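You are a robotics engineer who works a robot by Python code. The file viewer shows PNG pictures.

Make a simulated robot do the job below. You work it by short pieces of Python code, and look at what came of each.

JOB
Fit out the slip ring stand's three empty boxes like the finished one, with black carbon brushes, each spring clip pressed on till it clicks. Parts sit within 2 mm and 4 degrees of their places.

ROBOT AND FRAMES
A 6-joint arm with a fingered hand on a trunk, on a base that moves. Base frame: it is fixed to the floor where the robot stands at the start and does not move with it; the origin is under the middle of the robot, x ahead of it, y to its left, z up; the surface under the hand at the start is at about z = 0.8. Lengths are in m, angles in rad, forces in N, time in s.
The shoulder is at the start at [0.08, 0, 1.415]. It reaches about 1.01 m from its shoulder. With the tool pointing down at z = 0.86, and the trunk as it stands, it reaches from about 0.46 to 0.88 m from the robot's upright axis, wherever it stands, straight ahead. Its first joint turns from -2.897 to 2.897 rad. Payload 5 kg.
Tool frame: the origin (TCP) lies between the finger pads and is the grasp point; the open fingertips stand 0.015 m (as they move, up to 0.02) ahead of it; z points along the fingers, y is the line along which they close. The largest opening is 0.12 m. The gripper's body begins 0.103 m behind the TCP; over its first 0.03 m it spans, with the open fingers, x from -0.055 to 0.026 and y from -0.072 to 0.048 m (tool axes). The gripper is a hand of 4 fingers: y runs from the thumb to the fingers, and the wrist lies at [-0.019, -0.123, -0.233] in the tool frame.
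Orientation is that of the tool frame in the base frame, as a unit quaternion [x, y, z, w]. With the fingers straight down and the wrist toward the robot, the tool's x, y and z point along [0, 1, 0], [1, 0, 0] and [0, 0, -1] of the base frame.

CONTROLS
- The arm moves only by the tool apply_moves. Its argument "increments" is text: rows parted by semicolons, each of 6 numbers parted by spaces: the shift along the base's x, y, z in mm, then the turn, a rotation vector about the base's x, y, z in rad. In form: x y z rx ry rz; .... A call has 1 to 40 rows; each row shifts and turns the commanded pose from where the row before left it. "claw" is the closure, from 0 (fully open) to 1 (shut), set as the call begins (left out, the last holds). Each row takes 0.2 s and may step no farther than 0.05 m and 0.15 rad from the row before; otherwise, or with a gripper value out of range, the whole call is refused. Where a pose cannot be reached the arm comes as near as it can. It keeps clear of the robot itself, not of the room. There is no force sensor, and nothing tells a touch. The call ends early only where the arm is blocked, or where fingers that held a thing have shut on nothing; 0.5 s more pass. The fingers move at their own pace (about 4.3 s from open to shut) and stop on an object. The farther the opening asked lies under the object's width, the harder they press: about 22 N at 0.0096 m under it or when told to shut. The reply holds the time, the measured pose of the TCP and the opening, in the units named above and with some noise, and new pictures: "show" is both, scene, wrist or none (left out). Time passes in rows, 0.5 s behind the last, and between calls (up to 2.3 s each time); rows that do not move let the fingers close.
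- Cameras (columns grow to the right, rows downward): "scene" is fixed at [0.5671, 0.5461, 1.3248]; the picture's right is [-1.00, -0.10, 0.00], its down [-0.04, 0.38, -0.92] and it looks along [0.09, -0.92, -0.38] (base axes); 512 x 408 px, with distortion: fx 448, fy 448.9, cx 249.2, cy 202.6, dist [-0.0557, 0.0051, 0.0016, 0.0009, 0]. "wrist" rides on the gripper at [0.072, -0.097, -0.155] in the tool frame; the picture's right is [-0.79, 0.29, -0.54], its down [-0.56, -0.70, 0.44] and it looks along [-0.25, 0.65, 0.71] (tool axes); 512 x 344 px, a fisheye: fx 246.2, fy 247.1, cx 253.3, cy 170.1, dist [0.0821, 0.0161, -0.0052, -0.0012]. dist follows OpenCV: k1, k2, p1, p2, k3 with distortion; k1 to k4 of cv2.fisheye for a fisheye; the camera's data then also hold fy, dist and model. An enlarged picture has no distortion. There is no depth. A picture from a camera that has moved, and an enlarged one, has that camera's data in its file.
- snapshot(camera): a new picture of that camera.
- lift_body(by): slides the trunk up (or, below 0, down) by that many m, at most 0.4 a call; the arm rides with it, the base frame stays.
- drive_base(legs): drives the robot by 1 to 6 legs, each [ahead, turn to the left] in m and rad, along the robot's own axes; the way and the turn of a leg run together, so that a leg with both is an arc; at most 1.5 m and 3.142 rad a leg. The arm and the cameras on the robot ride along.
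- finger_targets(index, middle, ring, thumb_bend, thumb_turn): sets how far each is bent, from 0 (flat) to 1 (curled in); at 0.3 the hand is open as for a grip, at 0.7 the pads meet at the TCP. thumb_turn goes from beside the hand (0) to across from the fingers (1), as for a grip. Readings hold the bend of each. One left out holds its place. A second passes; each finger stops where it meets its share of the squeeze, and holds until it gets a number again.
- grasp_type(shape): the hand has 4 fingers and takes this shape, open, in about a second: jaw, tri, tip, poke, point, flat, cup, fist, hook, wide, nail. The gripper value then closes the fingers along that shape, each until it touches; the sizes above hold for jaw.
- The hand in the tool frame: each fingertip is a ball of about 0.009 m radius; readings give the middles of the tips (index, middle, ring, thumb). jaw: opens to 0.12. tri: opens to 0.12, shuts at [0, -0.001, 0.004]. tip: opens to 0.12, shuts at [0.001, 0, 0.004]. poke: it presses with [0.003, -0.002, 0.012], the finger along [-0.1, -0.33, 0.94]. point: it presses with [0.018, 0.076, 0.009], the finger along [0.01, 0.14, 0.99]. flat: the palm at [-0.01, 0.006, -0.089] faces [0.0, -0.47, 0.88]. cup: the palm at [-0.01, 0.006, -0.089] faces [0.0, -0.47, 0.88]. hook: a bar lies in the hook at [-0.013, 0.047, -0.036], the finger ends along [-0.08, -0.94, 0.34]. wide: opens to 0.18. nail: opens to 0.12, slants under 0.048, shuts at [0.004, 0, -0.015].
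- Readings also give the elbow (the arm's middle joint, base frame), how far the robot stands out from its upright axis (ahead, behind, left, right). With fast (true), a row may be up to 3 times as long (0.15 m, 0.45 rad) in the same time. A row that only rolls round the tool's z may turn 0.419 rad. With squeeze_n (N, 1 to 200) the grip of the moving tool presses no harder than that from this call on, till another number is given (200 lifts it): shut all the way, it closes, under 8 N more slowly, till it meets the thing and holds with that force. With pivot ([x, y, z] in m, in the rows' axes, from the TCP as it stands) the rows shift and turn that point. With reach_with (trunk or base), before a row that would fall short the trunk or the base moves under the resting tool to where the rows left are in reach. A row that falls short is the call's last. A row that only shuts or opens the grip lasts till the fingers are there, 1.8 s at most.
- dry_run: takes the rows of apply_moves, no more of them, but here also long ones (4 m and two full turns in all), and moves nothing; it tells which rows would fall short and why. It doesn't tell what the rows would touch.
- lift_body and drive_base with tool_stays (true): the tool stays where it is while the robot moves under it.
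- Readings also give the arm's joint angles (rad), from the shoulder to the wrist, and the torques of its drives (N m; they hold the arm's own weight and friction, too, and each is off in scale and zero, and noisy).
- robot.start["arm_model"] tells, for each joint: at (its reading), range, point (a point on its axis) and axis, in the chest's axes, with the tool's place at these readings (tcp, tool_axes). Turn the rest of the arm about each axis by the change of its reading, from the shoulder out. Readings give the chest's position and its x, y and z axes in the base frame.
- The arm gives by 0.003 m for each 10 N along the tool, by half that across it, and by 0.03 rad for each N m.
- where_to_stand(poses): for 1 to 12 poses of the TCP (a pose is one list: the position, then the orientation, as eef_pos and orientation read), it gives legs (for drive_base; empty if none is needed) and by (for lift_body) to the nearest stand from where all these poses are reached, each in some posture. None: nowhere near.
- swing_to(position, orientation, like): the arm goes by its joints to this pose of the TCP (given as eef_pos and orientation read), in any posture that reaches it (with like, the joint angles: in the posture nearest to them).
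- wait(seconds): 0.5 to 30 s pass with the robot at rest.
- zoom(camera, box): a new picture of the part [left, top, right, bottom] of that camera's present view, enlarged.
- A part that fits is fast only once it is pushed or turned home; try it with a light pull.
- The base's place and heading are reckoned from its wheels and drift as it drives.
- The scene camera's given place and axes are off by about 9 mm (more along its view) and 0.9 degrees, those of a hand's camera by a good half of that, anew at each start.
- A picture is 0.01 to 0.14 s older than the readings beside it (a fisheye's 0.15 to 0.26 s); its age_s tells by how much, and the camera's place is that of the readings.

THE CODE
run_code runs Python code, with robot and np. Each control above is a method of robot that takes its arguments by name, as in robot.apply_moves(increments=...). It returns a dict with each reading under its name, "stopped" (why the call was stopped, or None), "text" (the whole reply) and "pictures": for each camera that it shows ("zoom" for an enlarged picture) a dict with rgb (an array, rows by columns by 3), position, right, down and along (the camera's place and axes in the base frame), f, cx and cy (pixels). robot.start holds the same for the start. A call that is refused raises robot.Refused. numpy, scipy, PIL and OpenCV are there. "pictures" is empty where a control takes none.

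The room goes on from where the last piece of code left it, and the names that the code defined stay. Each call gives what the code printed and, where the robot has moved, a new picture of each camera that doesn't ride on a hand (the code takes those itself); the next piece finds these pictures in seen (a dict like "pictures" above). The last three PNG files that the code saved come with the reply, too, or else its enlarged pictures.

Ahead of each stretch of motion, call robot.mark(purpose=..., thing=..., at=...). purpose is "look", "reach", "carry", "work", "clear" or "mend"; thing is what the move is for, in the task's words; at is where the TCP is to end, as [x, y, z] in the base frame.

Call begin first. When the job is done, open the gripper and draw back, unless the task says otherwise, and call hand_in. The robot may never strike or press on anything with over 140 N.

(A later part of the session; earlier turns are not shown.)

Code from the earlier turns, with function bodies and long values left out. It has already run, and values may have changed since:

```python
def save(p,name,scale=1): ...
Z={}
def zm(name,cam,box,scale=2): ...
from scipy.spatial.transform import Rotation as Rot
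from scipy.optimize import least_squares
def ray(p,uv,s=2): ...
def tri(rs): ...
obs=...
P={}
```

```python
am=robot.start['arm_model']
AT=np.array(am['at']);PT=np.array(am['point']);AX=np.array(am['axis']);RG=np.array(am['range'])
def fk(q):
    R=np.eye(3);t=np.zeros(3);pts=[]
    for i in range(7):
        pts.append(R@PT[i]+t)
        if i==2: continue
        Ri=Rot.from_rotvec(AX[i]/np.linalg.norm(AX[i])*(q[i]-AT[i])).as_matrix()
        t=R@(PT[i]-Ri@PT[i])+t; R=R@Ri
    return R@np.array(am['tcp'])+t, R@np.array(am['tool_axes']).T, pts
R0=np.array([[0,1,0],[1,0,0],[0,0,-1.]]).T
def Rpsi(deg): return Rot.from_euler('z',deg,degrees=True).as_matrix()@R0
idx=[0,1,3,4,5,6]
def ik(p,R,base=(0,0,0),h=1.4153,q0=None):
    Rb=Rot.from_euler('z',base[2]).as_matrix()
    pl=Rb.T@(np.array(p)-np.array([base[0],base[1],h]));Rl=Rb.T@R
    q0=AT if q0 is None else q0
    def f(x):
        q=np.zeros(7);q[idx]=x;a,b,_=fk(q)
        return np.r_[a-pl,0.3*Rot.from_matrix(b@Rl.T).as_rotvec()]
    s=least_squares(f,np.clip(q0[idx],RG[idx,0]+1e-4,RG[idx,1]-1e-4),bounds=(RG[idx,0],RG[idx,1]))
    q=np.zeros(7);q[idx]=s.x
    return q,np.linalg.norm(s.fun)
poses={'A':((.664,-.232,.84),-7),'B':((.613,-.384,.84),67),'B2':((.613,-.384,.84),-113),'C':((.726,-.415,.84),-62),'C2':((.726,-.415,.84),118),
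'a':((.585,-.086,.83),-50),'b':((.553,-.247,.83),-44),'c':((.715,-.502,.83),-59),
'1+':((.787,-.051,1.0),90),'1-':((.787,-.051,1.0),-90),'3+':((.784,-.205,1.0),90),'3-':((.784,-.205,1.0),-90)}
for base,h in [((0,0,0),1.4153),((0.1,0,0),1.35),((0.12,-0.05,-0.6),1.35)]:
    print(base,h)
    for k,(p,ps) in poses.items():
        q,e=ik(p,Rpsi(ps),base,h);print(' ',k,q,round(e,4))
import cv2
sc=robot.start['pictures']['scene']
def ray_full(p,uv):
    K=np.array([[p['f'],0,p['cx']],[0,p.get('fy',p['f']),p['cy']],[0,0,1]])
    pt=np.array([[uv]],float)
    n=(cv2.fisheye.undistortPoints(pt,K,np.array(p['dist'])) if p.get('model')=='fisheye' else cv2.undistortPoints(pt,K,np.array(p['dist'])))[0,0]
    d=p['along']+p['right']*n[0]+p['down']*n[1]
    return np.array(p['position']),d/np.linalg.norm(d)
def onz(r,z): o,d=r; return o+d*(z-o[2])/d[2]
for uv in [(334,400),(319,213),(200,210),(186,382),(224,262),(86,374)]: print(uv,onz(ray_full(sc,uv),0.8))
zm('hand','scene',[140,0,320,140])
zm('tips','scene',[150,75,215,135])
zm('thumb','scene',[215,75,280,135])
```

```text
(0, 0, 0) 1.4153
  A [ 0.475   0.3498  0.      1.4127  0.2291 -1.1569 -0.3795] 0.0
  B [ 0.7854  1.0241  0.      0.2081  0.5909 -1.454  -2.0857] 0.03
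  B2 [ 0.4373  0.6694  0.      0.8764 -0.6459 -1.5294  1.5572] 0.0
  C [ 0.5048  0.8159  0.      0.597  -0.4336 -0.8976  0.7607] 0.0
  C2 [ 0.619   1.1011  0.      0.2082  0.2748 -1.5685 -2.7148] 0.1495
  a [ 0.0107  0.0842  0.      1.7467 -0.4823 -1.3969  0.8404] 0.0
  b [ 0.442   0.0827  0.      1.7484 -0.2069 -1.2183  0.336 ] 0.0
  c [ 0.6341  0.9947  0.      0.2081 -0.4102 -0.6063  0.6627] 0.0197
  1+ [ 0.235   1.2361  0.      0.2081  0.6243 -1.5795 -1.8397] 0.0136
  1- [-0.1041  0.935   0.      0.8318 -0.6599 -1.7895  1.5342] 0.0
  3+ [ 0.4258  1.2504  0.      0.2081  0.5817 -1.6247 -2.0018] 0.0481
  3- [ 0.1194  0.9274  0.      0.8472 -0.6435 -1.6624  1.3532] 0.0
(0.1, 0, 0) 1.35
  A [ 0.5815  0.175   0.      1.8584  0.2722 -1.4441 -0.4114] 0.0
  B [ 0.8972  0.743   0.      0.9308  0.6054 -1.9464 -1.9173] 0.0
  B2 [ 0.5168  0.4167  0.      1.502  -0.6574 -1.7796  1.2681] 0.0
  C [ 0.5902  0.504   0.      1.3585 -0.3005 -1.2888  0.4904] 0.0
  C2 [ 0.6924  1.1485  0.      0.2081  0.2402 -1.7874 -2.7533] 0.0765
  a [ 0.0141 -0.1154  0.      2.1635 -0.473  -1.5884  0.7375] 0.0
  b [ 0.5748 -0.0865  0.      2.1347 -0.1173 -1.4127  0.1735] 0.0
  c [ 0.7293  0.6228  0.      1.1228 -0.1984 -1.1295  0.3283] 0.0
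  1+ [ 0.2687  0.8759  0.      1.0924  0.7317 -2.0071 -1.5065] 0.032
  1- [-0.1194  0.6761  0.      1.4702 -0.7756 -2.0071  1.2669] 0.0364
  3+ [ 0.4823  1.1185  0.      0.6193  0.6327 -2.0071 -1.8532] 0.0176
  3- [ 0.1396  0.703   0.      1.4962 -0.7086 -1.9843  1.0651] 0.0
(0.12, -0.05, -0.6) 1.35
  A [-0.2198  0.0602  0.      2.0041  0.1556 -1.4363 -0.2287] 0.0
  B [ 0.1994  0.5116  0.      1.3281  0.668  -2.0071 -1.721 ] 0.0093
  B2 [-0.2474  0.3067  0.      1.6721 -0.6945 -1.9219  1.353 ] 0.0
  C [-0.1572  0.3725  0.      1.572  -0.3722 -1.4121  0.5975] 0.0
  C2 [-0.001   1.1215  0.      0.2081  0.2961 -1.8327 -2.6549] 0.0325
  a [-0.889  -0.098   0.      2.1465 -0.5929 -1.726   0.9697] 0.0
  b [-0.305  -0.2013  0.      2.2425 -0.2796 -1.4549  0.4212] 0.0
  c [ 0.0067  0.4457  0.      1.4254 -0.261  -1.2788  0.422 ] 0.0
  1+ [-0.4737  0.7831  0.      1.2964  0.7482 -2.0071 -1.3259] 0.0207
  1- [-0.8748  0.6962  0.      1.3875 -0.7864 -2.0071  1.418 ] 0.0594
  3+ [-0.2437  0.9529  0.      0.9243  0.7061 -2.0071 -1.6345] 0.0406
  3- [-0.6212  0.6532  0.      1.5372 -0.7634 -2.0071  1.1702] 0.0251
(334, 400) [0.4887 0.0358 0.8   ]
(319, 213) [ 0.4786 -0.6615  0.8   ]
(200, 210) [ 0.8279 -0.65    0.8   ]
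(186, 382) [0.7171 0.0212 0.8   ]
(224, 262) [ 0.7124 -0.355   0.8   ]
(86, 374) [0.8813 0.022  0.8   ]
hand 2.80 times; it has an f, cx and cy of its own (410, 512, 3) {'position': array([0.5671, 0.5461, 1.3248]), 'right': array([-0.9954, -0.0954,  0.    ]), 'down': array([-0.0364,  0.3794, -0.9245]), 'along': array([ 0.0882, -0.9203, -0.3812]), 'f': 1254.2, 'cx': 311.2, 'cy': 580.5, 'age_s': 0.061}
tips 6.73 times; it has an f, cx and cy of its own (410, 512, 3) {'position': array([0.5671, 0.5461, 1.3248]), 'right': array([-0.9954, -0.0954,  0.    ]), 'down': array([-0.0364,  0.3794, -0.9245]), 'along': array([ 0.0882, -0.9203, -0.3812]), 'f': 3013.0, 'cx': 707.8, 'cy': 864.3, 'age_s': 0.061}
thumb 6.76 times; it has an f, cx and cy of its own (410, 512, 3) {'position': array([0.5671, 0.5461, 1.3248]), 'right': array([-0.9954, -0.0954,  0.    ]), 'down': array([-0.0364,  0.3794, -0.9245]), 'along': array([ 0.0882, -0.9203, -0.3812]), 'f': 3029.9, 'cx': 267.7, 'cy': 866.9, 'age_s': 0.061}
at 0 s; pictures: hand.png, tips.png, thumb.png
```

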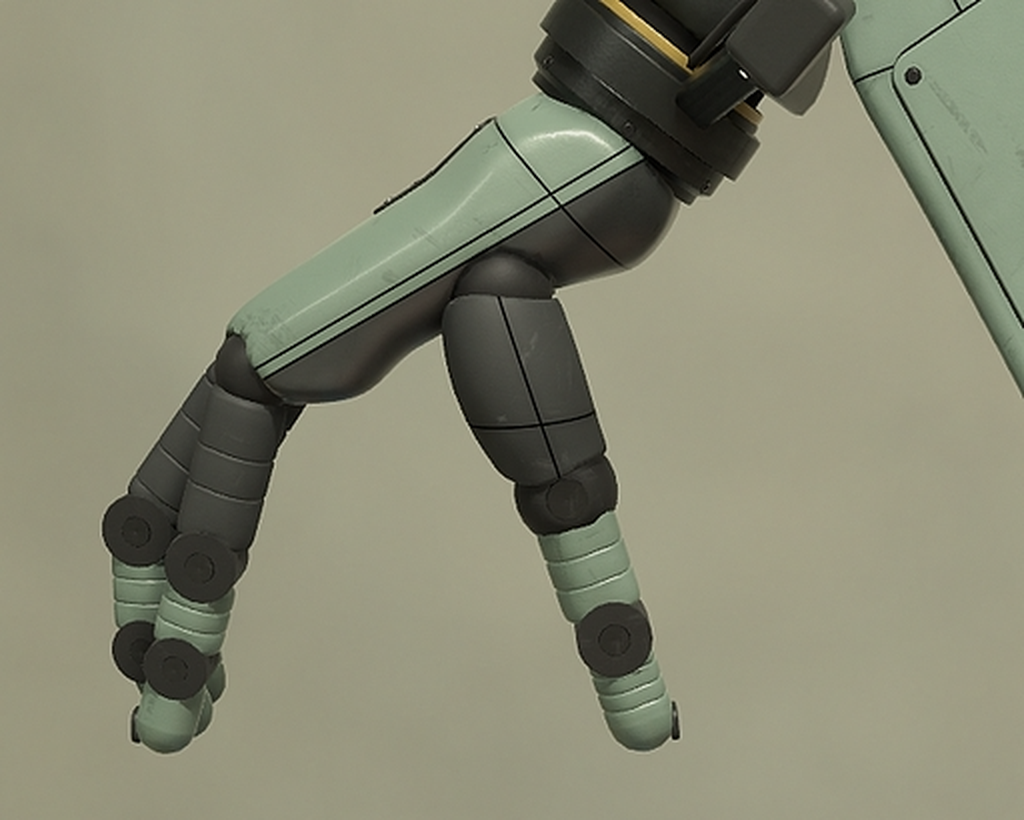

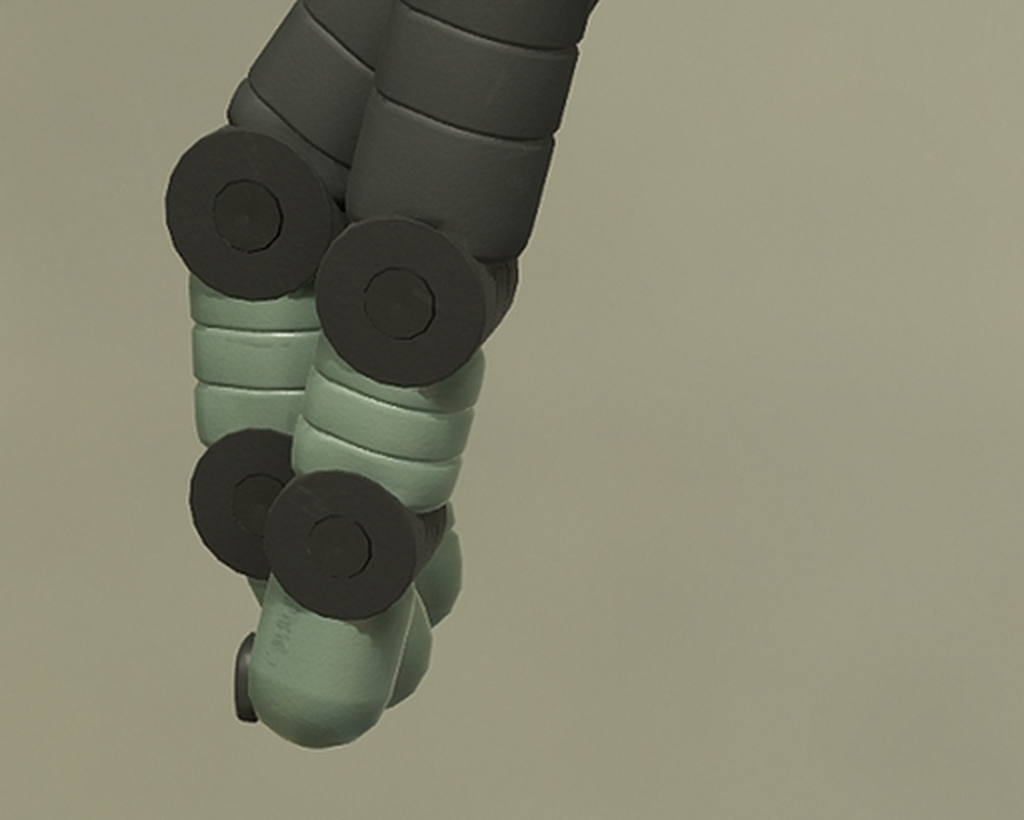

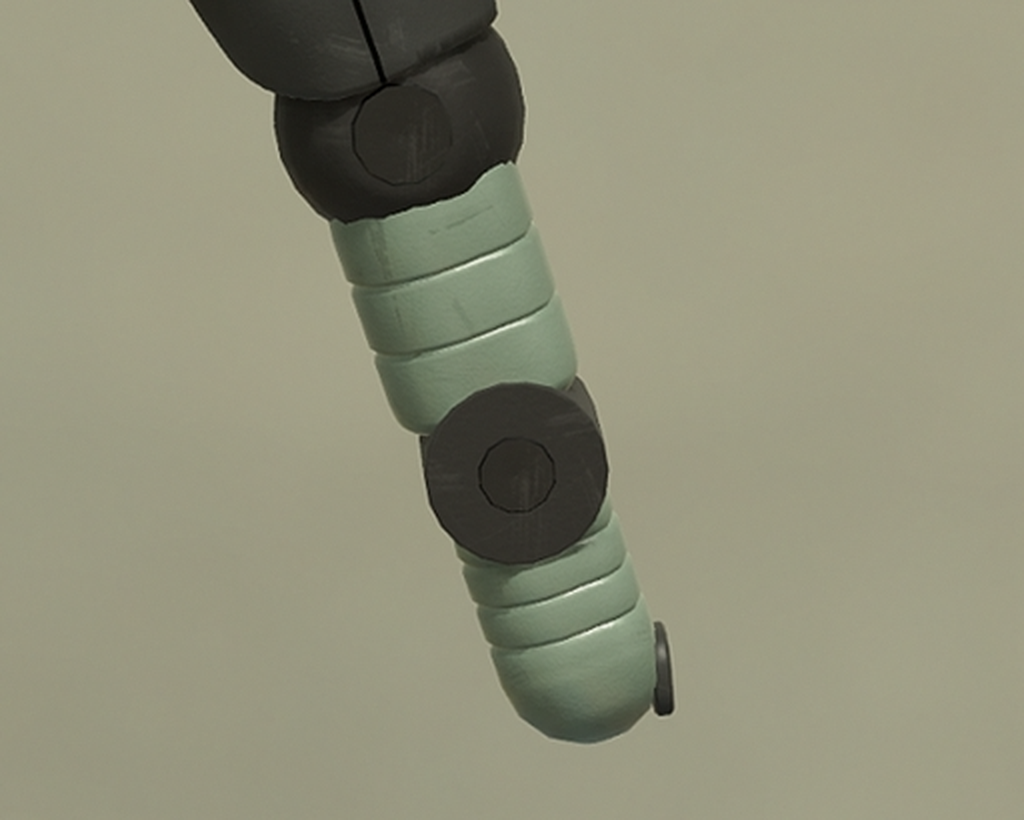

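```python
def camRt(p,cal):
    # cal: dict 's','w' -> 6-vector in camera frame
    R=np.array([p['right'],p['down'],p['along']]).T
    U,_,Vt=np.linalg.svd(R);R=U@Vt
    key='s' if p['cam']=='scene' else 'w'
    d=cal[key]; t=np.array(p['position'])+R@d[:3]; R=R@Rot.from_rotvec(d[3:]).as_matrix()
    e=cal.get(p.get('ep'))
    if e is not None and key=='w':
        t=t+e[:3]; R=Rot.from_rotvec(e[3:]).as_matrix()@R
    return R,t
def proj(p,X,cal,s=2):
    R,t=camRt(p,cal); c=(np.atleast_2d(X)-t)@R
    return np.c_[(c[:,0]/c[:,2]*p['f']+p['cx']+.5)*s-.5,(c[:,1]/c[:,2]*p['f']+p['cy']+.5)*s-.5]
for k,p in Z.items(): p['cam']='wrist' if k.startswith('w') else 'scene'; p['ep']='e0'
def Rz(a): return np.array([[np.cos(a),-np.sin(a),0],[np.sin(a),np.cos(a),0],[0,0,1]])
obs['A1b']=[('bA',(351,619))];obs['A2b']=[('bA',(487,637)),('w2',(827,398))];obs['A3b']=[('bA',(539,513)),('w2',(889,443))]
obs['B1b']=[('parts',(580,589)),('w3',(253,793))];obs['B2b']=[('parts',(703,620)),('w3',(174,910))];obs['B3b']=[('parts',(739,584)),('w3',(218,971))]
obs['C1b']=[('parts',(138,528)),('w3',(432,399))];obs['C2b']=[('parts',(262,504)),('w3',(442,517))]
obs['idx']=[('tips',(318,679))];obs['thb']=[('thumb',(583,669))]
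def pts_model(x):
    zt,bl,bw,bh,cl,cw,ch,ps,pitch,pz=x[:10];M={}
    for i,n in enumerate('ABC'):
        cx,cy,a=x[10+3*i:13+3*i]
        sg={'A':[(1,-1),(1,1),(-1,1),(-1,-1)],'B':[(1,1),(-1,1),(-1,-1),(1,-1)],'C':[(-1,-1),(1,-1),(1,1),(-1,1)]}[n]
        for j,(u,v) in enumerate(sg):
            M[f'{n}{j+1}']=np.array([cx,cy,zt])+Rz(a)@[u*bl/2,v*bw/2,bh];M[f'{n}{j+1}b']=np.array([cx,cy,zt])+Rz(a)@[u*bl/2,v*bw/2,0]
    for i,n in enumerate('abc'):
        cx,cy,a=x[19+3*i:22+3*i]
        for j,(u,v) in enumerate([(1,-1),(1,1),(-1,1),(-1,-1)]): M[f'{n}{j+1}']=np.array([cx,cy,zt])+Rz(a)@[u*cl/2,v*cw/2,ch]
    sx,sy,sa=x[28:31]
    for i in range(3):
        for n,u in (('f',1),('n',-1)): M[f'p{i+1}{n}']=np.array([sx,sy,pz])+Rz(sa)@[u*ps/2,-i*pitch,0]
    T=np.array([0.6946,-0.1695,1.1762])
    M['idx']=T+R0@[0.0073,0.0678,0.004];M['thb']=T+R0@[0.0003,-0.0694,0.0023]
    return M
x0=np.r_[.8,.03,.019,.05,.07,.015,.025,.055,.077,.976, .664,-.232,1.45,.613,-.384,-.39,.726,-.415,3.63, .585,-.086,.69,.553,-.247,.8,.715,-.502,.55,.787,-.051,0,np.zeros(12)]
def res(x):
    cal={'s':x[31:37],'w':x[37:43]};M=pts_model(x);r=[]
    for k,v in obs.items():
        for n,uv in v: r+=list((proj(Z[n],M[k],cal)[0]-uv)/(6 if k in('idx','thb') else 1.5))
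    return np.r_[r,x[31:34]/.006,x[34:37]/.01,x[37:40]/.003,x[40:43]/.006]
s=least_squares(res,x0,x_scale=0.01);x=s.x;C=np.linalg.inv(s.jac.T@s.jac);sd=np.sqrt(np.diag(C))
print(np.sqrt(np.mean(s.fun**2)));print(x[:10],sd[:10]);print(x[10:31].reshape(-1,3),sd[10:31].reshape(-1,3));print(x[31:],sd[31:])
cal={'s':x[31:37].copy(),'w':x[37:43].copy()};X0=x.copy()
for i in range(3):
    r=robot.snapshot(camera='wrist');print({k:v for k,v in r.items() if k!='pictures'},r['pictures']['wrist']['position'])
zm('drum','scene',[70,270,220,390]);zm('drum2','scene',[150,200,240,300])
```

```text
0.7217985046369223
[0.8104 0.0309 0.0192 0.05   0.0697 0.0148 0.0278 0.0547 0.0782 0.9876] [0.0035 0.0003 0.0002 0.0004 0.0006 0.0002 0.0003 0.0004 0.0006 0.0022]
[[ 0.6584 -0.2334  1.4368]
 [ 0.6071 -0.3872 -0.4049]
 [ 0.7212 -0.4206  3.6124]
 [ 0.58   -0.0858  0.6978]
 [ 0.5486 -0.2474  0.8021]
 [ 0.7096 -0.5092  0.5614]
 [ 0.7803 -0.051  -0.0134]] [[0.0009 0.004  0.0063]
 [0.0013 0.0051 0.0076]
 [0.0015 0.0054 0.0093]
 [0.0009 0.0032 0.0051]
 [0.0011 0.0041 0.0053]
 [0.0018 0.0061 0.0076]
 [0.0015 0.003  0.0045]]
[ 0.0026 -0.009   0.0103 -0.0006  0.0004  0.0088  0.0048  0.0005 -0.0164 -0.0012  0.0015  0.0024] [0.0031 0.0011 0.0037 0.0011 0.0041 0.0021 0.0025 0.0018 0.0015 0.003  0.0029 0.0035]
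{'stopped': None, 'text': 'taken', 'taken': ''} [ 0.5981 -0.0985  1.3316]
{'stopped': None, 'text': 'taken', 'taken': ''} [ 0.5981 -0.0985  1.3316]
{'stopped': None, 'text': 'taken', 'taken': ''} [ 0.5981 -0.0985  1.3316]
drum 3.33 times; it has an f, cx and cy of its own (410, 512, 3) {'position': array([0.5671, 0.5461, 1.3248]), 'right': array([-0.9954, -0.0954,  0.    ]), 'down': array([-0.0364,  0.3794, -0.9245]), 'along': array([ 0.0882, -0.9203, -0.3812]), 'f': 1493.0, 'cx': 608.9, 'cy': -224.3, 'age_s': 0.061}
drum2 4.08 times; it has an f, cx and cy of its own (410, 512, 3) {'position': array([0.5671, 0.5461, 1.3248]), 'right': array([-0.9954, -0.0954,  0.    ]), 'down': array([-0.0364,  0.3794, -0.9245]), 'along': array([ 0.0882, -0.9203, -0.3812]), 'f': 1829.8, 'cx': 478.4, 'cy': 10.7, 'age_s': 0.061}
at 0 s; pictures: drum.png, drum2.png
```

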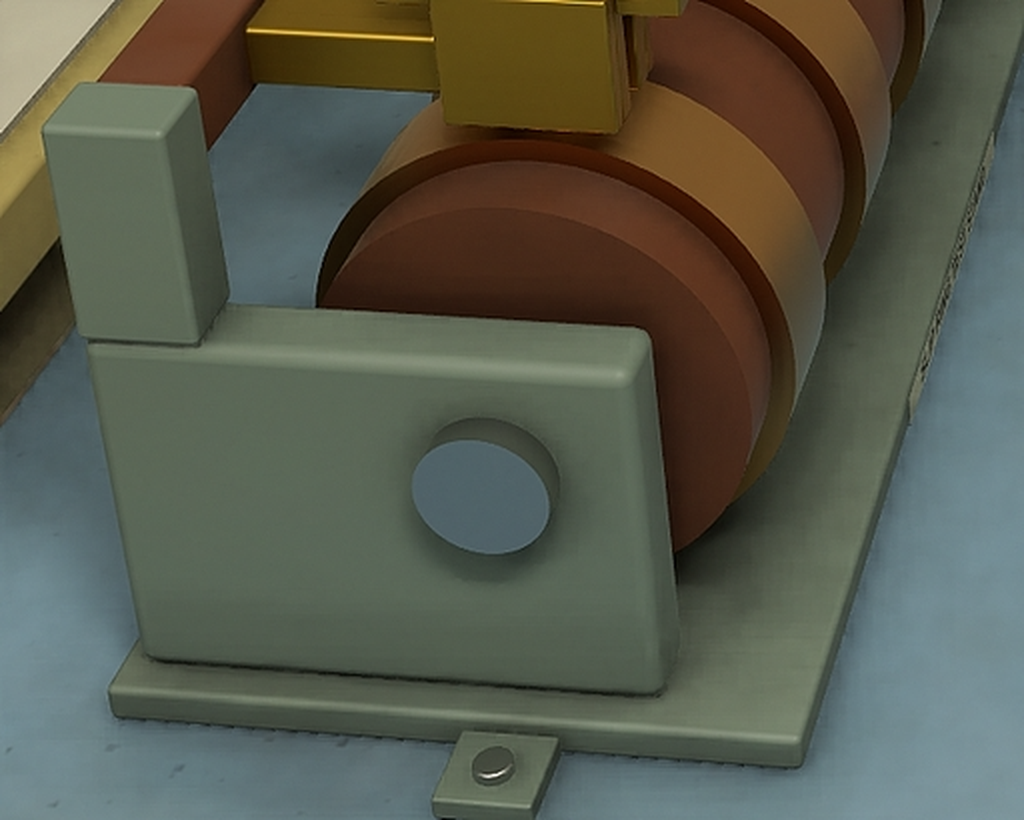

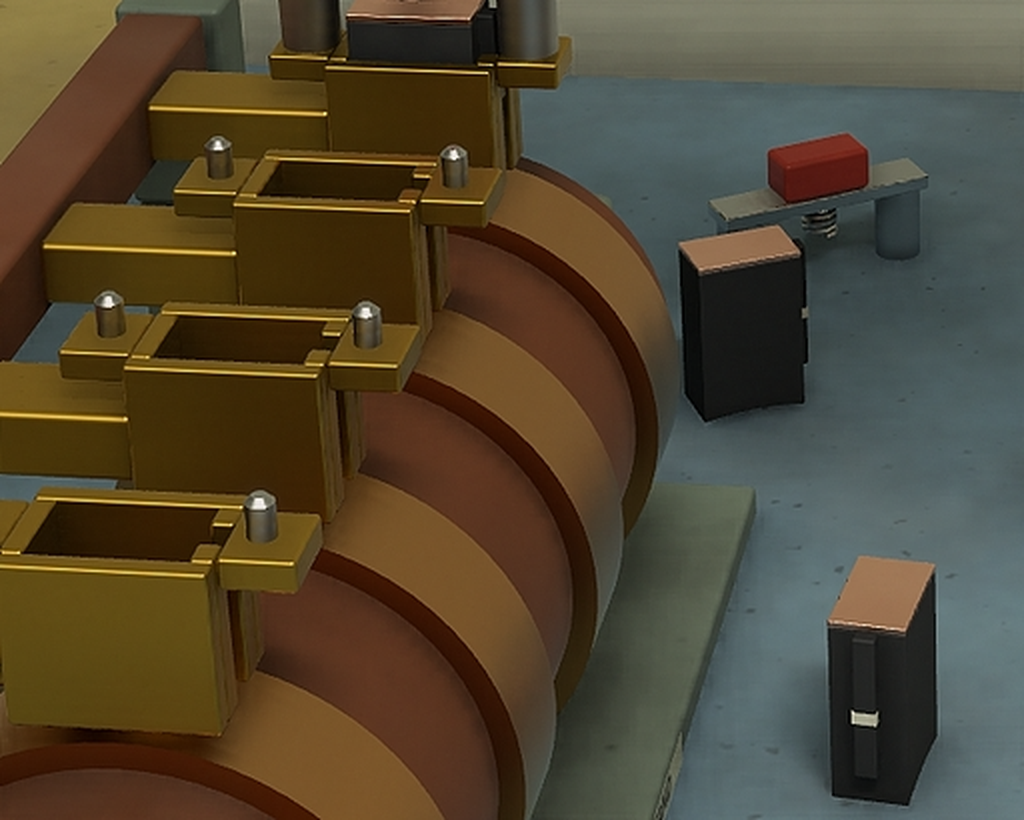

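```python
def zm(name,cam,box,scale=2,ep=None,quiet=True):
    r=robot.zoom(camera=cam,box=[float(b) for b in box]); p=r['pictures']['zoom']; p['cam']=cam; p['ep']=ep or EP; Z[name]=p; save(p,name+'.png',scale)
    if not quiet: print(name,r['text'],p['rgb'].shape,p['f'],p['cx'],p['cy'],p['position'])
    return p
EP='e0'
zm('wi','wrist',[240,125,310,195],quiet=False);zm('wt','wrist',[190,225,280,315],quiet=False);zm('wbx','wrist',[150,160,240,250],quiet=False)
M=pts_model(X0)
print(proj(Z['wi'],M['idx'],cal),proj(Z['wt'],M['thb'],cal))
c0={'s':np.zeros(6),'w':np.zeros(6)}
print(proj(Z['wi'],M['idx'],c0),proj(Z['wt'],M['thb'],c0))
```

```text
wi 7.17 times; it has an f, cx and cy of its own (512, 512, 3) 1765.5 96.1 330.2 [ 0.5981 -0.0985  1.3316]
wt 4.86 times; it has an f, cx and cy of its own (512, 512, 3) 1196.5 356.1 -269.6 [ 0.5981 -0.0985  1.3316]
wbx 5.24 times; it has an f, cx and cy of its own (512, 512, 3) 1289.0 581.6 59.5 [ 0.5981 -0.0985  1.3316]
[[280.0934 526.4386]] [[326.6831 766.7997]]
[[364.0701 528.9117]] [[362.4866 921.2847]]
at 0 s; pictures: wi.png, wt.png, wbx.png
```

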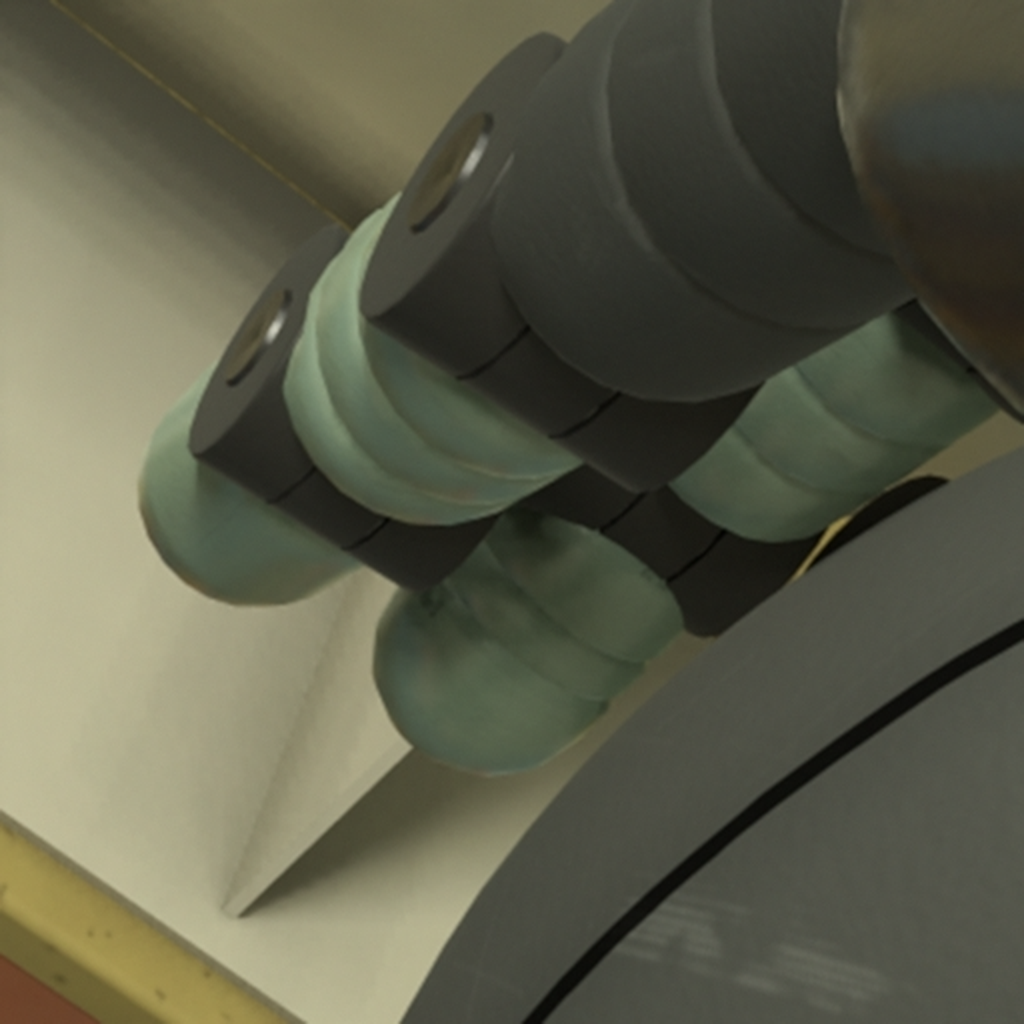

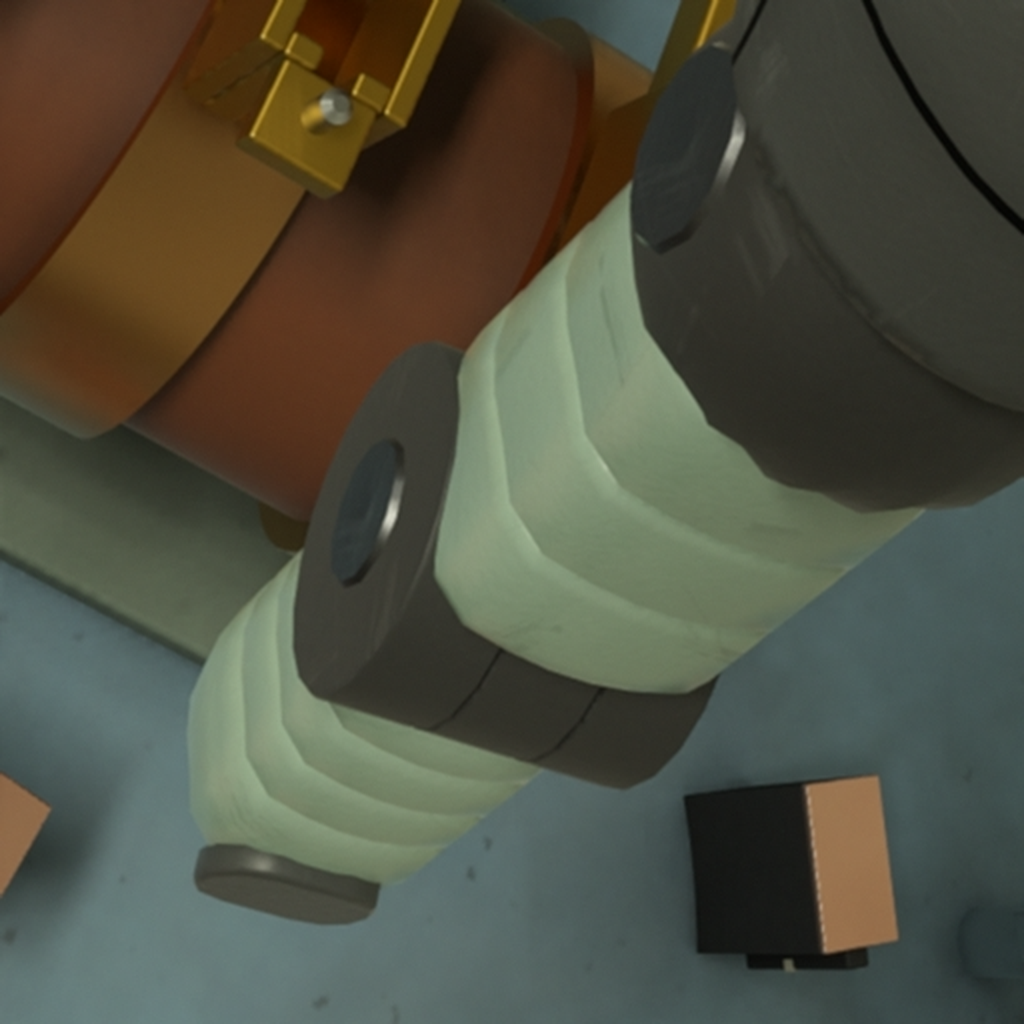

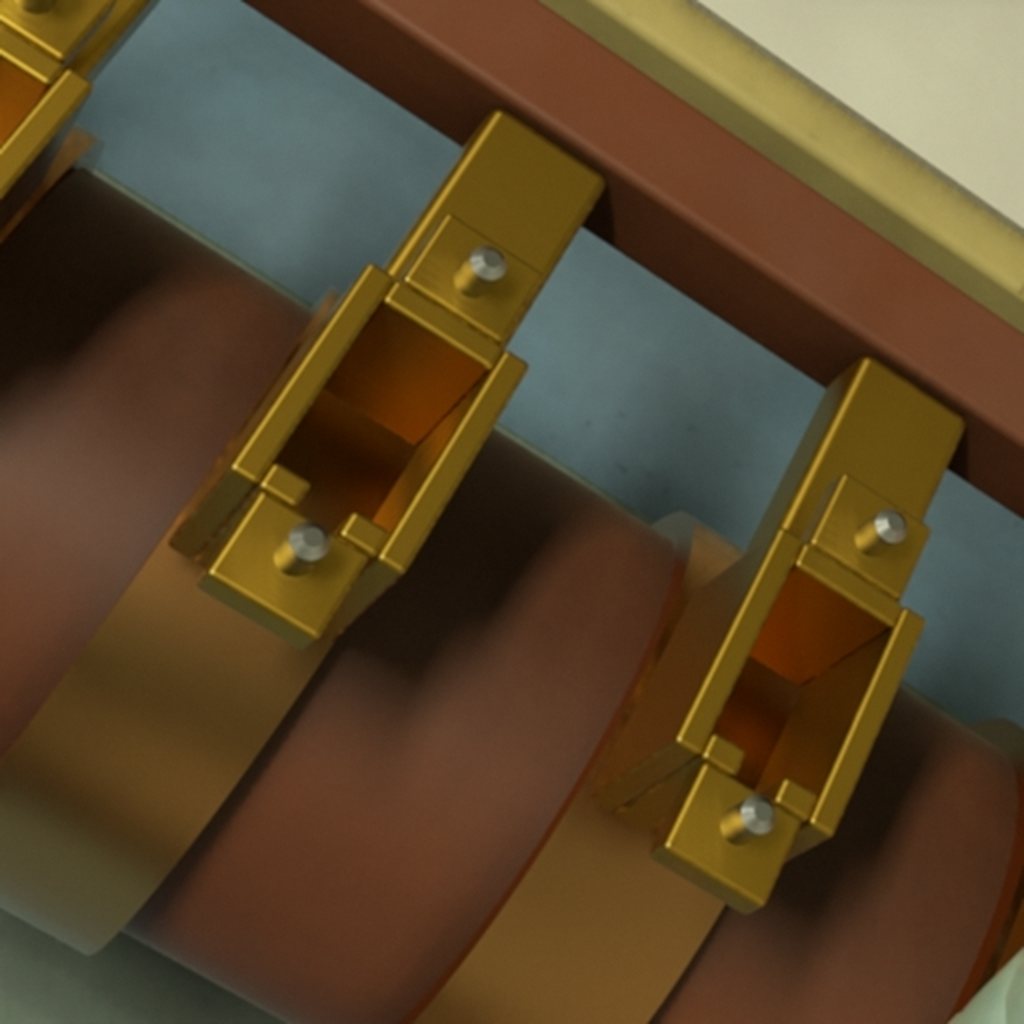

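```python
class BA:
    def __init__(s): s.p={};s.pr={};s.o=[]
    def par(s,n,v,sig=None):
        s.p[n]=np.atleast_1d(np.array(v,float))
        if sig is not None: s.pr[n]=(s.p[n].copy(),np.ones(len(s.p[n]))*sig)
    def add(s,pic,uv,fn,sig=1.5,tag=''): s.o.append((pic,np.array(uv,float),fn,sig,tag))
    def solve(s,free=None,sel=None,show=3.0):
        free=free or list(s.p);ob=[o for o in s.o if sel is None or sel(o)]
        def un(x):
            q=dict(s.p);i=0
            for n in free: q[n]=x[i:i+len(s.p[n])];i+=len(s.p[n])
            return q
        def f(x):
            q=un(x);r=[];cc={}
            for pic,uv,fn,sig,tag in ob:
                if pic not in cc: cc[pic]=camP(Z[pic],q)
                h=cc[pic]@np.append(fn(q),1);r.append((h[:2]/h[2]-uv)/sig)
            for n in free:
                if n in s.pr: r.append((q[n]-s.pr[n][0])/s.pr[n][1])
            return np.concatenate(r)
        so=least_squares(f,np.concatenate([s.p[n] for n in free]),x_scale=0.01,loss='soft_l1',f_scale=2)
        s.p=un(so.x);C=np.linalg.pinv(so.jac.T@so.jac);s.sd={k:v for k,v in un(np.sqrt(np.diag(C))).items() if k in free}
        r=so.fun[:2*len(ob)].reshape(-1,2);print('rms',np.sqrt(np.mean(r**2)))
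        for o,e in zip(ob,r):
            if np.linalg.norm(e)>show: print('  out',o[0],o[1],o[4],e*o[3])
def camP(p,q,s=2):
    R,t=camRt(p,q);f=p['f']*(1+q['fs'][0 if p['cam']=='scene' else 1])
    K=np.array([[f*s,0,(p['cx']+.5)*s-.5],[0,f*s,(p['cy']+.5)*s-.5],[0,0,1]])
    return K@np.c_[R.T,-R.T@t]
def pj(pic,X):
    h=np.c_[np.atleast_2d(X),np.ones(len(np.atleast_2d(X)))]@camP(Z[pic],ba.p).T;return h[:,:2]/h[:,2:]
def rayc(pic,uv):
    Pm=camP(Z[pic],ba.p);Mi=np.linalg.inv(Pm[:,:3]);d=Mi@np.r_[uv,1];return -Mi@Pm[:,3],d/np.linalg.norm(d)
def onplane(r,p0,n): o,d=r;return o+d*np.dot(p0-o,n)/np.dot(d,n)
ba=BA()
ba.par('s',np.zeros(6),[.006,.006,.015,.01,.01,.01]);ba.par('w',np.zeros(6),[.004,.004,.012,.006,.006,.006]);ba.par('fs',[0,0],0.003)
ba.par('e0',np.zeros(6),[.0003]*3+[.001]*3)
ba.par('zt',X0[0]);ba.par('bd',X0[1:4]);ba.par('cd',X0[4:7]);ba.par('pin',X0[7:10]);ba.par('st',X0[28:31])
for i,n in enumerate('ABCabc'): ba.par(n,X0[10+3*i:13+3*i])
def fB(n,u,v,w): return lambda q: np.r_[q[n][:2],q['zt'][0]]+Rz(q[n][2])@(q['bd']*[u/2,v/2,w])
def fC(n,u,v): return lambda q: np.r_[q[n][:2],q['zt'][0]]+Rz(q[n][2])@(q['cd']*[u/2,v/2,1])
def stp(q,i,loc): return np.r_[q['st'][:2],0]+Rz(q['st'][2])@(np.array(loc)+[0,-(i-1)*q['pin'][1],0])
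def fP(i,u): return lambda q: stp(q,i,[u*q['pin'][0]/2,0,q['pin'][2]])
SG={'A':[(1,-1),(1,1),(-1,1),(-1,-1)],'B':[(1,1),(-1,1),(-1,-1),(1,-1)],'C':[(-1,-1),(1,-1),(1,1),(-1,1)]}
for k,v in obs.items():
    if k[0] in 'ABC': fn=fB(k[0],*SG[k[0]][int(k[1])-1],0 if k.endswith('b') else 1)
    elif k[0] in 'abc': fn=fC(k[0],*SG['A'][int(k[1])-1])
    elif k[0]=='p': fn=fP(int(k[1]),1 if k[2]=='f' else -1)
    else: continue
    for n,uv in v: ba.add(n,uv,fn,1.5,k)
for (i,u),uv in {(2,1):(489,261),(2,-1):(309,540),(3,1):(892,525),(3,-1):(758,815)}.items(): ba.add('wbx',uv,fP(i,u),1.5,'pin')
for nm,(a,b) in {'tIP':(('thumb',(517,475)),('wt',(364,512))),'tMCP':(('thumb',(401,134)),('wt',(686,147))),'iDIP':(('tips',(339,547)),('wi',(254,335))),'iPIP':(('tips',(399,304)),('wi',(447,170)))}.items():
    ba.par(nm,tri([ray(Z[a[0]],a[1]),ray(Z[b[0]],b[1])])[0])
    ba.add(*a,(lambda q,nm=nm:q[nm]),1.5,nm);ba.add(*b,(lambda q,nm=nm:q[nm]),3,nm)
ba.add('tips',(318,679),lambda q,X=M['idx']:X,7,'idx');ba.add('thumb',(583,669),lambda q,X=M['thb']:X,7,'thb');ba.add('wi',(262,485),lambda q,X=M['idx']:X,20,'idx')
ba.solve()
def showp(*ns):
    for n in (ns or ba.p): print(n,ba.p[n],ba.sd.get(n))
showp()
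q=ba.p
def st_loc(i,X): return Rz(-ba.p['st'][2])@(X-stp(ba.p,i,[0,0,0]))
for nm,(a,b) in {'outer far +y':((487,222),(372,264)),'outer near +y':((757,233),(231,467)),'outer far -y':((543,137),(527,365)),'inner far +y':((528,213),(385,302)),'inner far -y':((562,154),(488,370)),'ear near +y':((868,225),(207,573)),'ear near -y':((895,169),(317,637))}.items():
    X,e=tri([rayc('box1',a),rayc('wbx',b)]);print(nm,st_loc(2,X),e[0])
ny=Rz(q['st'][2])@[0,1,0]
for nm,uv,y in [('knob top L',(369,170),.0074),('knob top R',(567,177),.0074),('knob bot',(372,247),.0074),('plate top L',(235,251),.0074),('plate top R',(707,265),.0074),('plate bot L',(237,277),.0074),('brush top L',(371,365),.0096),('brush top R',(577,372),.0096),('box top L',(335,450),.014),('box top R',(610,459),.014),('rib top',(617,362),.003),('ear L',(243,430),.01)]:
    print(nm,st_loc(4,onplane(rayc('fin',uv),stp(q,4,[0,y,0]),ny)))
for nm,uv,y in [('box bot L',(446,126),.014),('box bot R',(617,134),.014),('ring',(530,138),.014),('ring',(795,370),.014),('ring',(316,290),.014),('ring',(700,197),.014),('drum',(771,360),.014)]:
    print(nm,st_loc(1,onplane(rayc('drum',uv),stp(q,1,[0,y,0]),ny)))
print('base corner',onz(rayc('drum2',(755,490)),q['zt'][0]+.01),'brown',onz(rayc('parts',(797,170)),q['zt'][0]+.05))
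```

```text
rms 0.6224330355540727
s [ 0.0031 -0.009   0.0017 -0.0017  0.0009  0.009 ] [0.0033 0.0014 0.0059 0.0011 0.0042 0.0021]
w [ 0.0055  0.0032 -0.0169  0.0018  0.0029  0.0034] [0.0014 0.0012 0.0019 0.0029 0.003  0.0037]
fs [ 0.0045 -0.0026] [0.0033 0.0028]
e0 [-0.     -0.      0.      0.     -0.0001 -0.0001] [0.0003 0.0003 0.0003 0.001  0.001  0.001 ]
zt [0.8066] [0.0033]
bd [0.0312 0.0194 0.0504] [0.0003 0.0002 0.0004]
cd [0.0703 0.015  0.0279] [0.0006 0.0002 0.0004]
pin [0.0554 0.079  0.9853] [0.0005 0.0007 0.0019]
st [ 0.7813 -0.052  -0.0148] [0.0012 0.0017 0.0047]
A [ 0.658  -0.2359  1.436 ] [0.0009 0.0022 0.0066]
B [ 0.6062 -0.3909 -0.4063] [0.0015 0.0033 0.0079]
C [ 0.7212 -0.4248  3.6105] [0.0015 0.0035 0.0096]
a [ 0.579  -0.0871  0.6976] [0.0012 0.0019 0.0053]
b [ 0.5472 -0.2501  0.8021] [0.0015 0.0025 0.0055]
c [ 0.7096 -0.5142  0.5604] [0.0019 0.0043 0.0079]
tIP [ 0.6317 -0.1572  1.1986] [0.0008 0.0017 0.0007]
tMCP [ 0.6438 -0.1519  1.2375] [0.0007 0.0017 0.0008]
iDIP [ 0.7554 -0.1506  1.1906] [0.0009 0.0016 0.0007]
iPIP [ 0.7456 -0.1483  1.2191] [0.0009 0.0016 0.0008]
outer far +y [0.0209 0.0144 0.977 ] 9.44473781497458e-05
outer near +y [-0.0208  0.0147  0.9773] 0.0002208312368941069
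outer far -y [ 0.0212 -0.0147  0.9765] 9.363781787439814e-05
inner far +y [0.0165 0.0094 0.9763] 0.00041550013512963525
inner far -y [ 0.0167 -0.0099  0.9762] 4.4800883984093754e-05
ear near +y [-0.0362  0.009   0.9764] 0.00030838378049693343
ear near -y [-0.0359 -0.0092  0.9765] 0.00025631851569738037
knob top L [0.0143 0.0074 1.0185]
knob top R [-0.0152  0.0074  1.0184]
knob bot [0.0148 0.0074 1.0064]
plate top L [0.0355 0.0074 1.0051]
plate top R [-0.0352  0.0074  1.0053]
plate bot L [0.0355 0.0074 1.001 ]
brush top L [0.0156 0.0096 0.9886]
brush top R [-0.0154  0.0096  0.9886]
box top L [0.0208 0.014  0.9766]
box top R [-0.0206  0.014   0.9767]
rib top [-0.0198  0.003   0.9876]
ear L [0.0358 0.01   0.9776]
Traceback (most recent call last):
  File "code9", line 69, in <module>
    print(nm,st_loc(1,onplane(rayc('drum',uv),stp(q,1,[0,y,0]),ny)))
                              ~~~~^^^^^^^^^^^
  File "code9", line 34, in rayc
    Pm=camP(Z[pic],ba.p);Mi=np.linalg.inv(Pm[:,:3]);d=Mi@np.r_[uv,1];return -Mi@Pm[:,3],d/np.linalg.norm(d)
  File "code9", line 28, in camP
    R,t=camRt(p,q);f=p['f']*(1+q['fs'][0 if p['cam']=='scene' else 1])
        ~~~~~^^^^^
  File "code7", line 6, in camRt
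    key='s' if p['cam']=='scene' else 'w'
               ~^^^^^^^
KeyError: 'cam'
at 0 s; pictures: none, as the robot has not moved
```

```python
for k in ('drum','drum2'): Z[k]['cam']='scene';Z[k]['ep']='e0'
for nm,uv,y in [('box bot L',(446,126),.014),('box bot R',(617,134),.014),('ring',(530,138),.014),('ring',(795,370),.014),('ring',(316,290),.014),('ring',(700,197),.014),('drum',(771,360),.014)]:
    print(nm,st_loc(1,onplane(rayc('drum',uv),stp(q,1,[0,y,0]),ny)))
print('base corner',onz(rayc('drum2',(755,490)),q['zt'][0]+.01),'brown',onz(rayc('parts',(797,170)),q['zt'][0]+.05))
def Rt(psi,tilt=0): return Rpsi(psi)@Rot.from_euler('y',tilt,degrees=True).as_matrix()
# tilt>0: tool z leans toward tool +x, i.e. the back of the hand leans toward tool -x
zt=0.807
poses={'A':((.658,-.236,zt+.048),-7.7,0),'Ah':((.658,-.236,1.04),20,0),'B':((.606,-.391,zt+.048),-113.3,0),'Bh':((.64,-.35,1.05),-105,0),'C':((.721,-.425,zt+.048),-63,12),'C0':((.721,-.425,zt+.048),-63,0),
'a':((.579,-.087,zt+.04),-50,0),'ah':((.62,-.087,1.04),-60,0),'b':((.547,-.25,zt+.04),-44,0),'c':((.71,-.514,zt+.04),-58,0),
'1+':((.781,-.052,.99),89,0),'1+h':((.781,-.052,1.04),89,0),'1-':((.781,-.052,1.01),-91,0),'1-h':((.781,-.052,1.05),-91,0),'2-h':((.78,-.131,1.05),-91,0),'3-':((.779,-.21,.99),-91,0)}
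for bx,h in [(0.05,1.4153),(0.07,1.4153),(0.09,1.4153),(0.09,1.46)]:
    print(bx,h)
    for k,(p,ps,tl) in poses.items():
        qq,e=ik(p,Rt(ps,tl),(bx,0,0),h);print(' ',k,qq.round(2),round(e,4),'elbow',(fk(qq)[2][3]+[bx,0,h]).round(3))
```

```text
box bot L [0.0211 0.014  0.9403]
box bot R [-0.0201  0.014   0.9407]
ring [0.001  0.014  0.9383]
ring [-0.0584  0.014   0.8764]
ring [0.059  0.014  0.8913]
ring [-0.0387  0.014   0.9244]
drum [-0.0527  0.014   0.8789]
base corner [ 0.7075 -0.353   0.8166] brown [ 0.5784 -0.5165  0.8566]
0.05 1.4153
  A [ 0.53  0.23  0.    1.62  0.25 -1.26 -0.4 ] 0.0 elbow [ 0.244 -0.067  1.028]
  Ah [ 0.62  0.51  0.    1.78  0.54 -1.84 -0.7 ] 0.0 elbow [ 0.319 -0.134  1.079]
  B [ 0.49  0.51  0.    1.2  -0.64 -1.63  1.42] 0.0 elbow [ 0.335 -0.109  1.079]
  Bh [ 0.41  0.64  0.    1.57 -0.71 -1.99  1.05] 0.0 elbow [ 0.381 -0.109  1.112]
  C [ 0.63  0.55  0.    1.11 -0.15 -1.    0.58] 0.0 elbow [ 0.329 -0.145  1.089]
  C0 [ 0.56  0.63  0.    1.   -0.36 -1.08  0.62] 0.0 elbow [ 0.358 -0.143  1.108]
  a [ 0.02 -0.04  0.    1.94 -0.48 -1.46  0.8 ] 0.0 elbow [ 0.151 -0.     1.007]
  ah [-0.02  0.31  0.    2.12 -0.62 -2.    0.68] 0.0 elbow [0.292 0.004 1.04 ]
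  b [ 0.52 -0.03  0.    1.92 -0.16 -1.27  0.25] 0.0 elbow [ 0.154 -0.014  1.007]
  c [ 0.7   0.8   0.    0.65 -0.25 -0.84  0.42] 0.0 elbow [ 0.374 -0.206  1.16 ]
  1+ [ 0.26  0.93  0.    0.81  0.65 -1.85 -1.66] 0.0 elbow [ 0.468 -0.089  1.203]
  1+h [ 0.26  0.95  0.    0.91  0.68 -1.95 -1.58] 0.0 elbow [ 0.473 -0.09   1.212]
  1- [-0.11  0.76  0.    1.2  -0.7  -1.96  1.42] 0.0 elbow [0.437 0.035 1.148]
  1-h [-0.11  0.8   0.    1.24 -0.73 -2.01  1.36] 0.0059 elbow [0.447 0.035 1.159]
  2-h [ 0.01  0.79  0.    1.28 -0.71 -1.96  1.26] 0.0 elbow [ 0.445 -0.004  1.155]
  3- [ 0.14  0.75  0.    1.17 -0.66 -1.78  1.26] 0.0 elbow [ 0.432 -0.041  1.143]
0.07 1.4153
  A [ 0.56  0.19  0.    1.68  0.26 -1.28 -0.42] 0.0 elbow [ 0.248 -0.061  1.023]
  Ah [ 0.64  0.48  0.    1.84  0.55 -1.87 -0.7 ] 0.0 elbow [ 0.327 -0.132  1.071]
  B [ 0.51  0.46  0.    1.28 -0.64 -1.65  1.39] 0.0 elbow [ 0.338 -0.105  1.068]
  Bh [ 0.42  0.6   0.    1.64 -0.71 -2.01  1.02] 0.0001 elbow [ 0.389 -0.107  1.101]
  C [ 0.65  0.5   0.    1.19 -0.13 -1.03  0.55] 0.0 elbow [ 0.333 -0.139  1.077]
  C0 [ 0.58  0.57  0.    1.1  -0.34 -1.11  0.59] 0.0 elbow [ 0.361 -0.138  1.094]
  a [ 0.02 -0.09  0.    1.99 -0.48 -1.46  0.8 ] 0.0 elbow [0.151 0.    1.006]
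  ah [-0.02  0.27  0.    2.19 -0.63 -2.01  0.67] 0.0039 elbow [0.294 0.004 1.033]
  b [ 0.54 -0.07  0.    1.97 -0.14 -1.27  0.22] 0.0 elbow [ 0.159 -0.006  1.007]
  c [ 0.72  0.73  0.    0.79 -0.22 -0.9   0.37] 0.0 elbow [ 0.375 -0.197  1.137]
  1+ [ 0.26  0.86  0.    0.96  0.67 -1.91 -1.62] 0.0 elbow [ 0.471 -0.087  1.178]
  1+h [ 0.26  0.89  0.    1.05  0.7  -2.01 -1.54] 0.0 elbow [ 0.478 -0.089  1.189]
  1- [-0.12  0.71  0.    1.31 -0.72 -2.    1.39] 0.0 elbow [0.442 0.034 1.132]
  1-h [-0.11  0.74  0.    1.33 -0.74 -2.01  1.34] 0.018 elbow [0.452 0.035 1.141]
  2-h [ 0.01  0.74  0.    1.38 -0.72 -2.    1.22] 0.0 elbow [ 0.452 -0.004  1.14 ]
  3- [ 0.14  0.69  0.    1.28 -0.66 -1.81  1.23] 0.0 elbow [ 0.437 -0.041  1.127]
0.09 1.4153
  A [ 0.58  0.15  0.    1.74  0.27 -1.3  -0.44] 0.0 elbow [ 0.253 -0.055  1.019]
  Ah [ 0.66  0.44  0.    1.89  0.57 -1.9  -0.7 ] 0.0 elbow [ 0.335 -0.129  1.065]
  B [ 0.53  0.41  0.    1.36 -0.64 -1.66  1.36] 0.0 elbow [ 0.342 -0.1    1.058]
  Bh [ 0.44  0.56  0.    1.71 -0.72 -2.01  0.99] 0.005 elbow [ 0.394 -0.105  1.09 ]
  C [ 0.67  0.46  0.    1.26 -0.11 -1.05  0.52] 0.0 elbow [ 0.337 -0.133  1.067]
  C0 [ 0.6   0.52  0.    1.18 -0.33 -1.14  0.55] 0.0 elbow [ 0.365 -0.132  1.081]
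  a [ 0.02 -0.14  0.    2.04 -0.48 -1.45  0.8 ] 0.0 elbow [0.151 0.    1.007]
  ah [-0.03  0.22  0.    2.25 -0.63 -2.01  0.66] 0.0079 elbow [0.295 0.003 1.026]
  b [ 0.58 -0.11  0.    2.01 -0.12 -1.27  0.19] 0.0 elbow [0.165 0.003 1.007]
  c [ 0.74  0.67  0.    0.9  -0.2  -0.95  0.33] 0.0 elbow [ 0.378 -0.19   1.119]
  1+ [ 0.27  0.79  0.    1.09  0.68 -1.97 -1.58] 0.0 elbow [ 0.475 -0.085  1.157]
  1+h [ 0.27  0.84  0.    1.11  0.71 -2.01 -1.52] 0.0148 elbow [ 0.487 -0.088  1.173]
  1- [-0.12  0.65  0.    1.39 -0.73 -2.01  1.37] 0.0086 elbow [0.446 0.033 1.116]
  1-h [-0.12  0.68  0.    1.43 -0.76 -2.01  1.31] 0.0289 elbow [0.454 0.033 1.124]
  2-h [ 0.01  0.68  0.    1.47 -0.74 -2.01  1.2 ] 0.0081 elbow [ 0.457 -0.004  1.124]
  3- [ 0.15  0.64  0.    1.37 -0.67 -1.85  1.2 ] 0.0 elbow [ 0.441 -0.04   1.112]
0.09 1.46
  A [ 0.58  0.14  0.    1.62  0.29 -1.18 -0.48] 0.0 elbow [ 0.248 -0.052  1.062]
  Ah [ 0.66  0.38  0.    1.84  0.55 -1.81 -0.76] 0.0 elbow [ 0.318 -0.116  1.097]
  B [ 0.53  0.41  0.    1.23 -0.64 -1.56  1.43] 0.0 elbow [ 0.341 -0.099  1.102]
  Bh [ 0.44  0.51  0.    1.67 -0.69 -1.94  1.06] 0.0 elbow [ 0.379 -0.098  1.123]
  C [ 0.67  0.46  0.    1.12 -0.12 -0.92  0.54] 0.0 elbow [ 0.339 -0.134  1.113]
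  C0 [ 0.6   0.53  0.    1.04 -0.35 -1.01  0.6 ] 0.0 elbow [ 0.367 -0.133  1.127]
  a [ 0.02 -0.16  0.    1.92 -0.49 -1.34  0.87] 0.0 elbow [0.144 0.    1.052]
  ah [-0.03  0.16  0.    2.19 -0.6  -1.93  0.74] 0.0 elbow [0.271 0.003 1.064]
  b [ 0.58 -0.13  0.    1.89 -0.13 -1.13  0.21] 0.0 elbow [0.159 0.007 1.051]
  c [ 0.74  0.7   0.    0.7  -0.23 -0.79  0.38] 0.0 elbow [ 0.386 -0.198  1.175]
  1+ [ 0.27  0.77  0.    0.99  0.66 -1.88 -1.66] 0.0 elbow [ 0.47  -0.084  1.195]
  1+h [ 0.27  0.79  0.    1.1   0.69 -1.98 -1.57] 0.0 elbow [ 0.476 -0.085  1.203]
  1- [-0.12  0.62  0.    1.33 -0.7  -1.96  1.44] 0.0 elbow [0.436 0.032 1.152]
  1-h [-0.12  0.65  0.    1.39 -0.73 -2.01  1.37] 0.0062 elbow [0.446 0.033 1.16 ]
  2-h [ 0.01  0.64  0.    1.42 -0.71 -1.96  1.26] 0.0 elbow [ 0.445 -0.004  1.157]
  3- [ 0.15  0.61  0.    1.3  -0.65 -1.76  1.27] 0.0 elbow [ 0.431 -0.038  1.148]
at 0 s; pictures: none, as the robot has not moved
```

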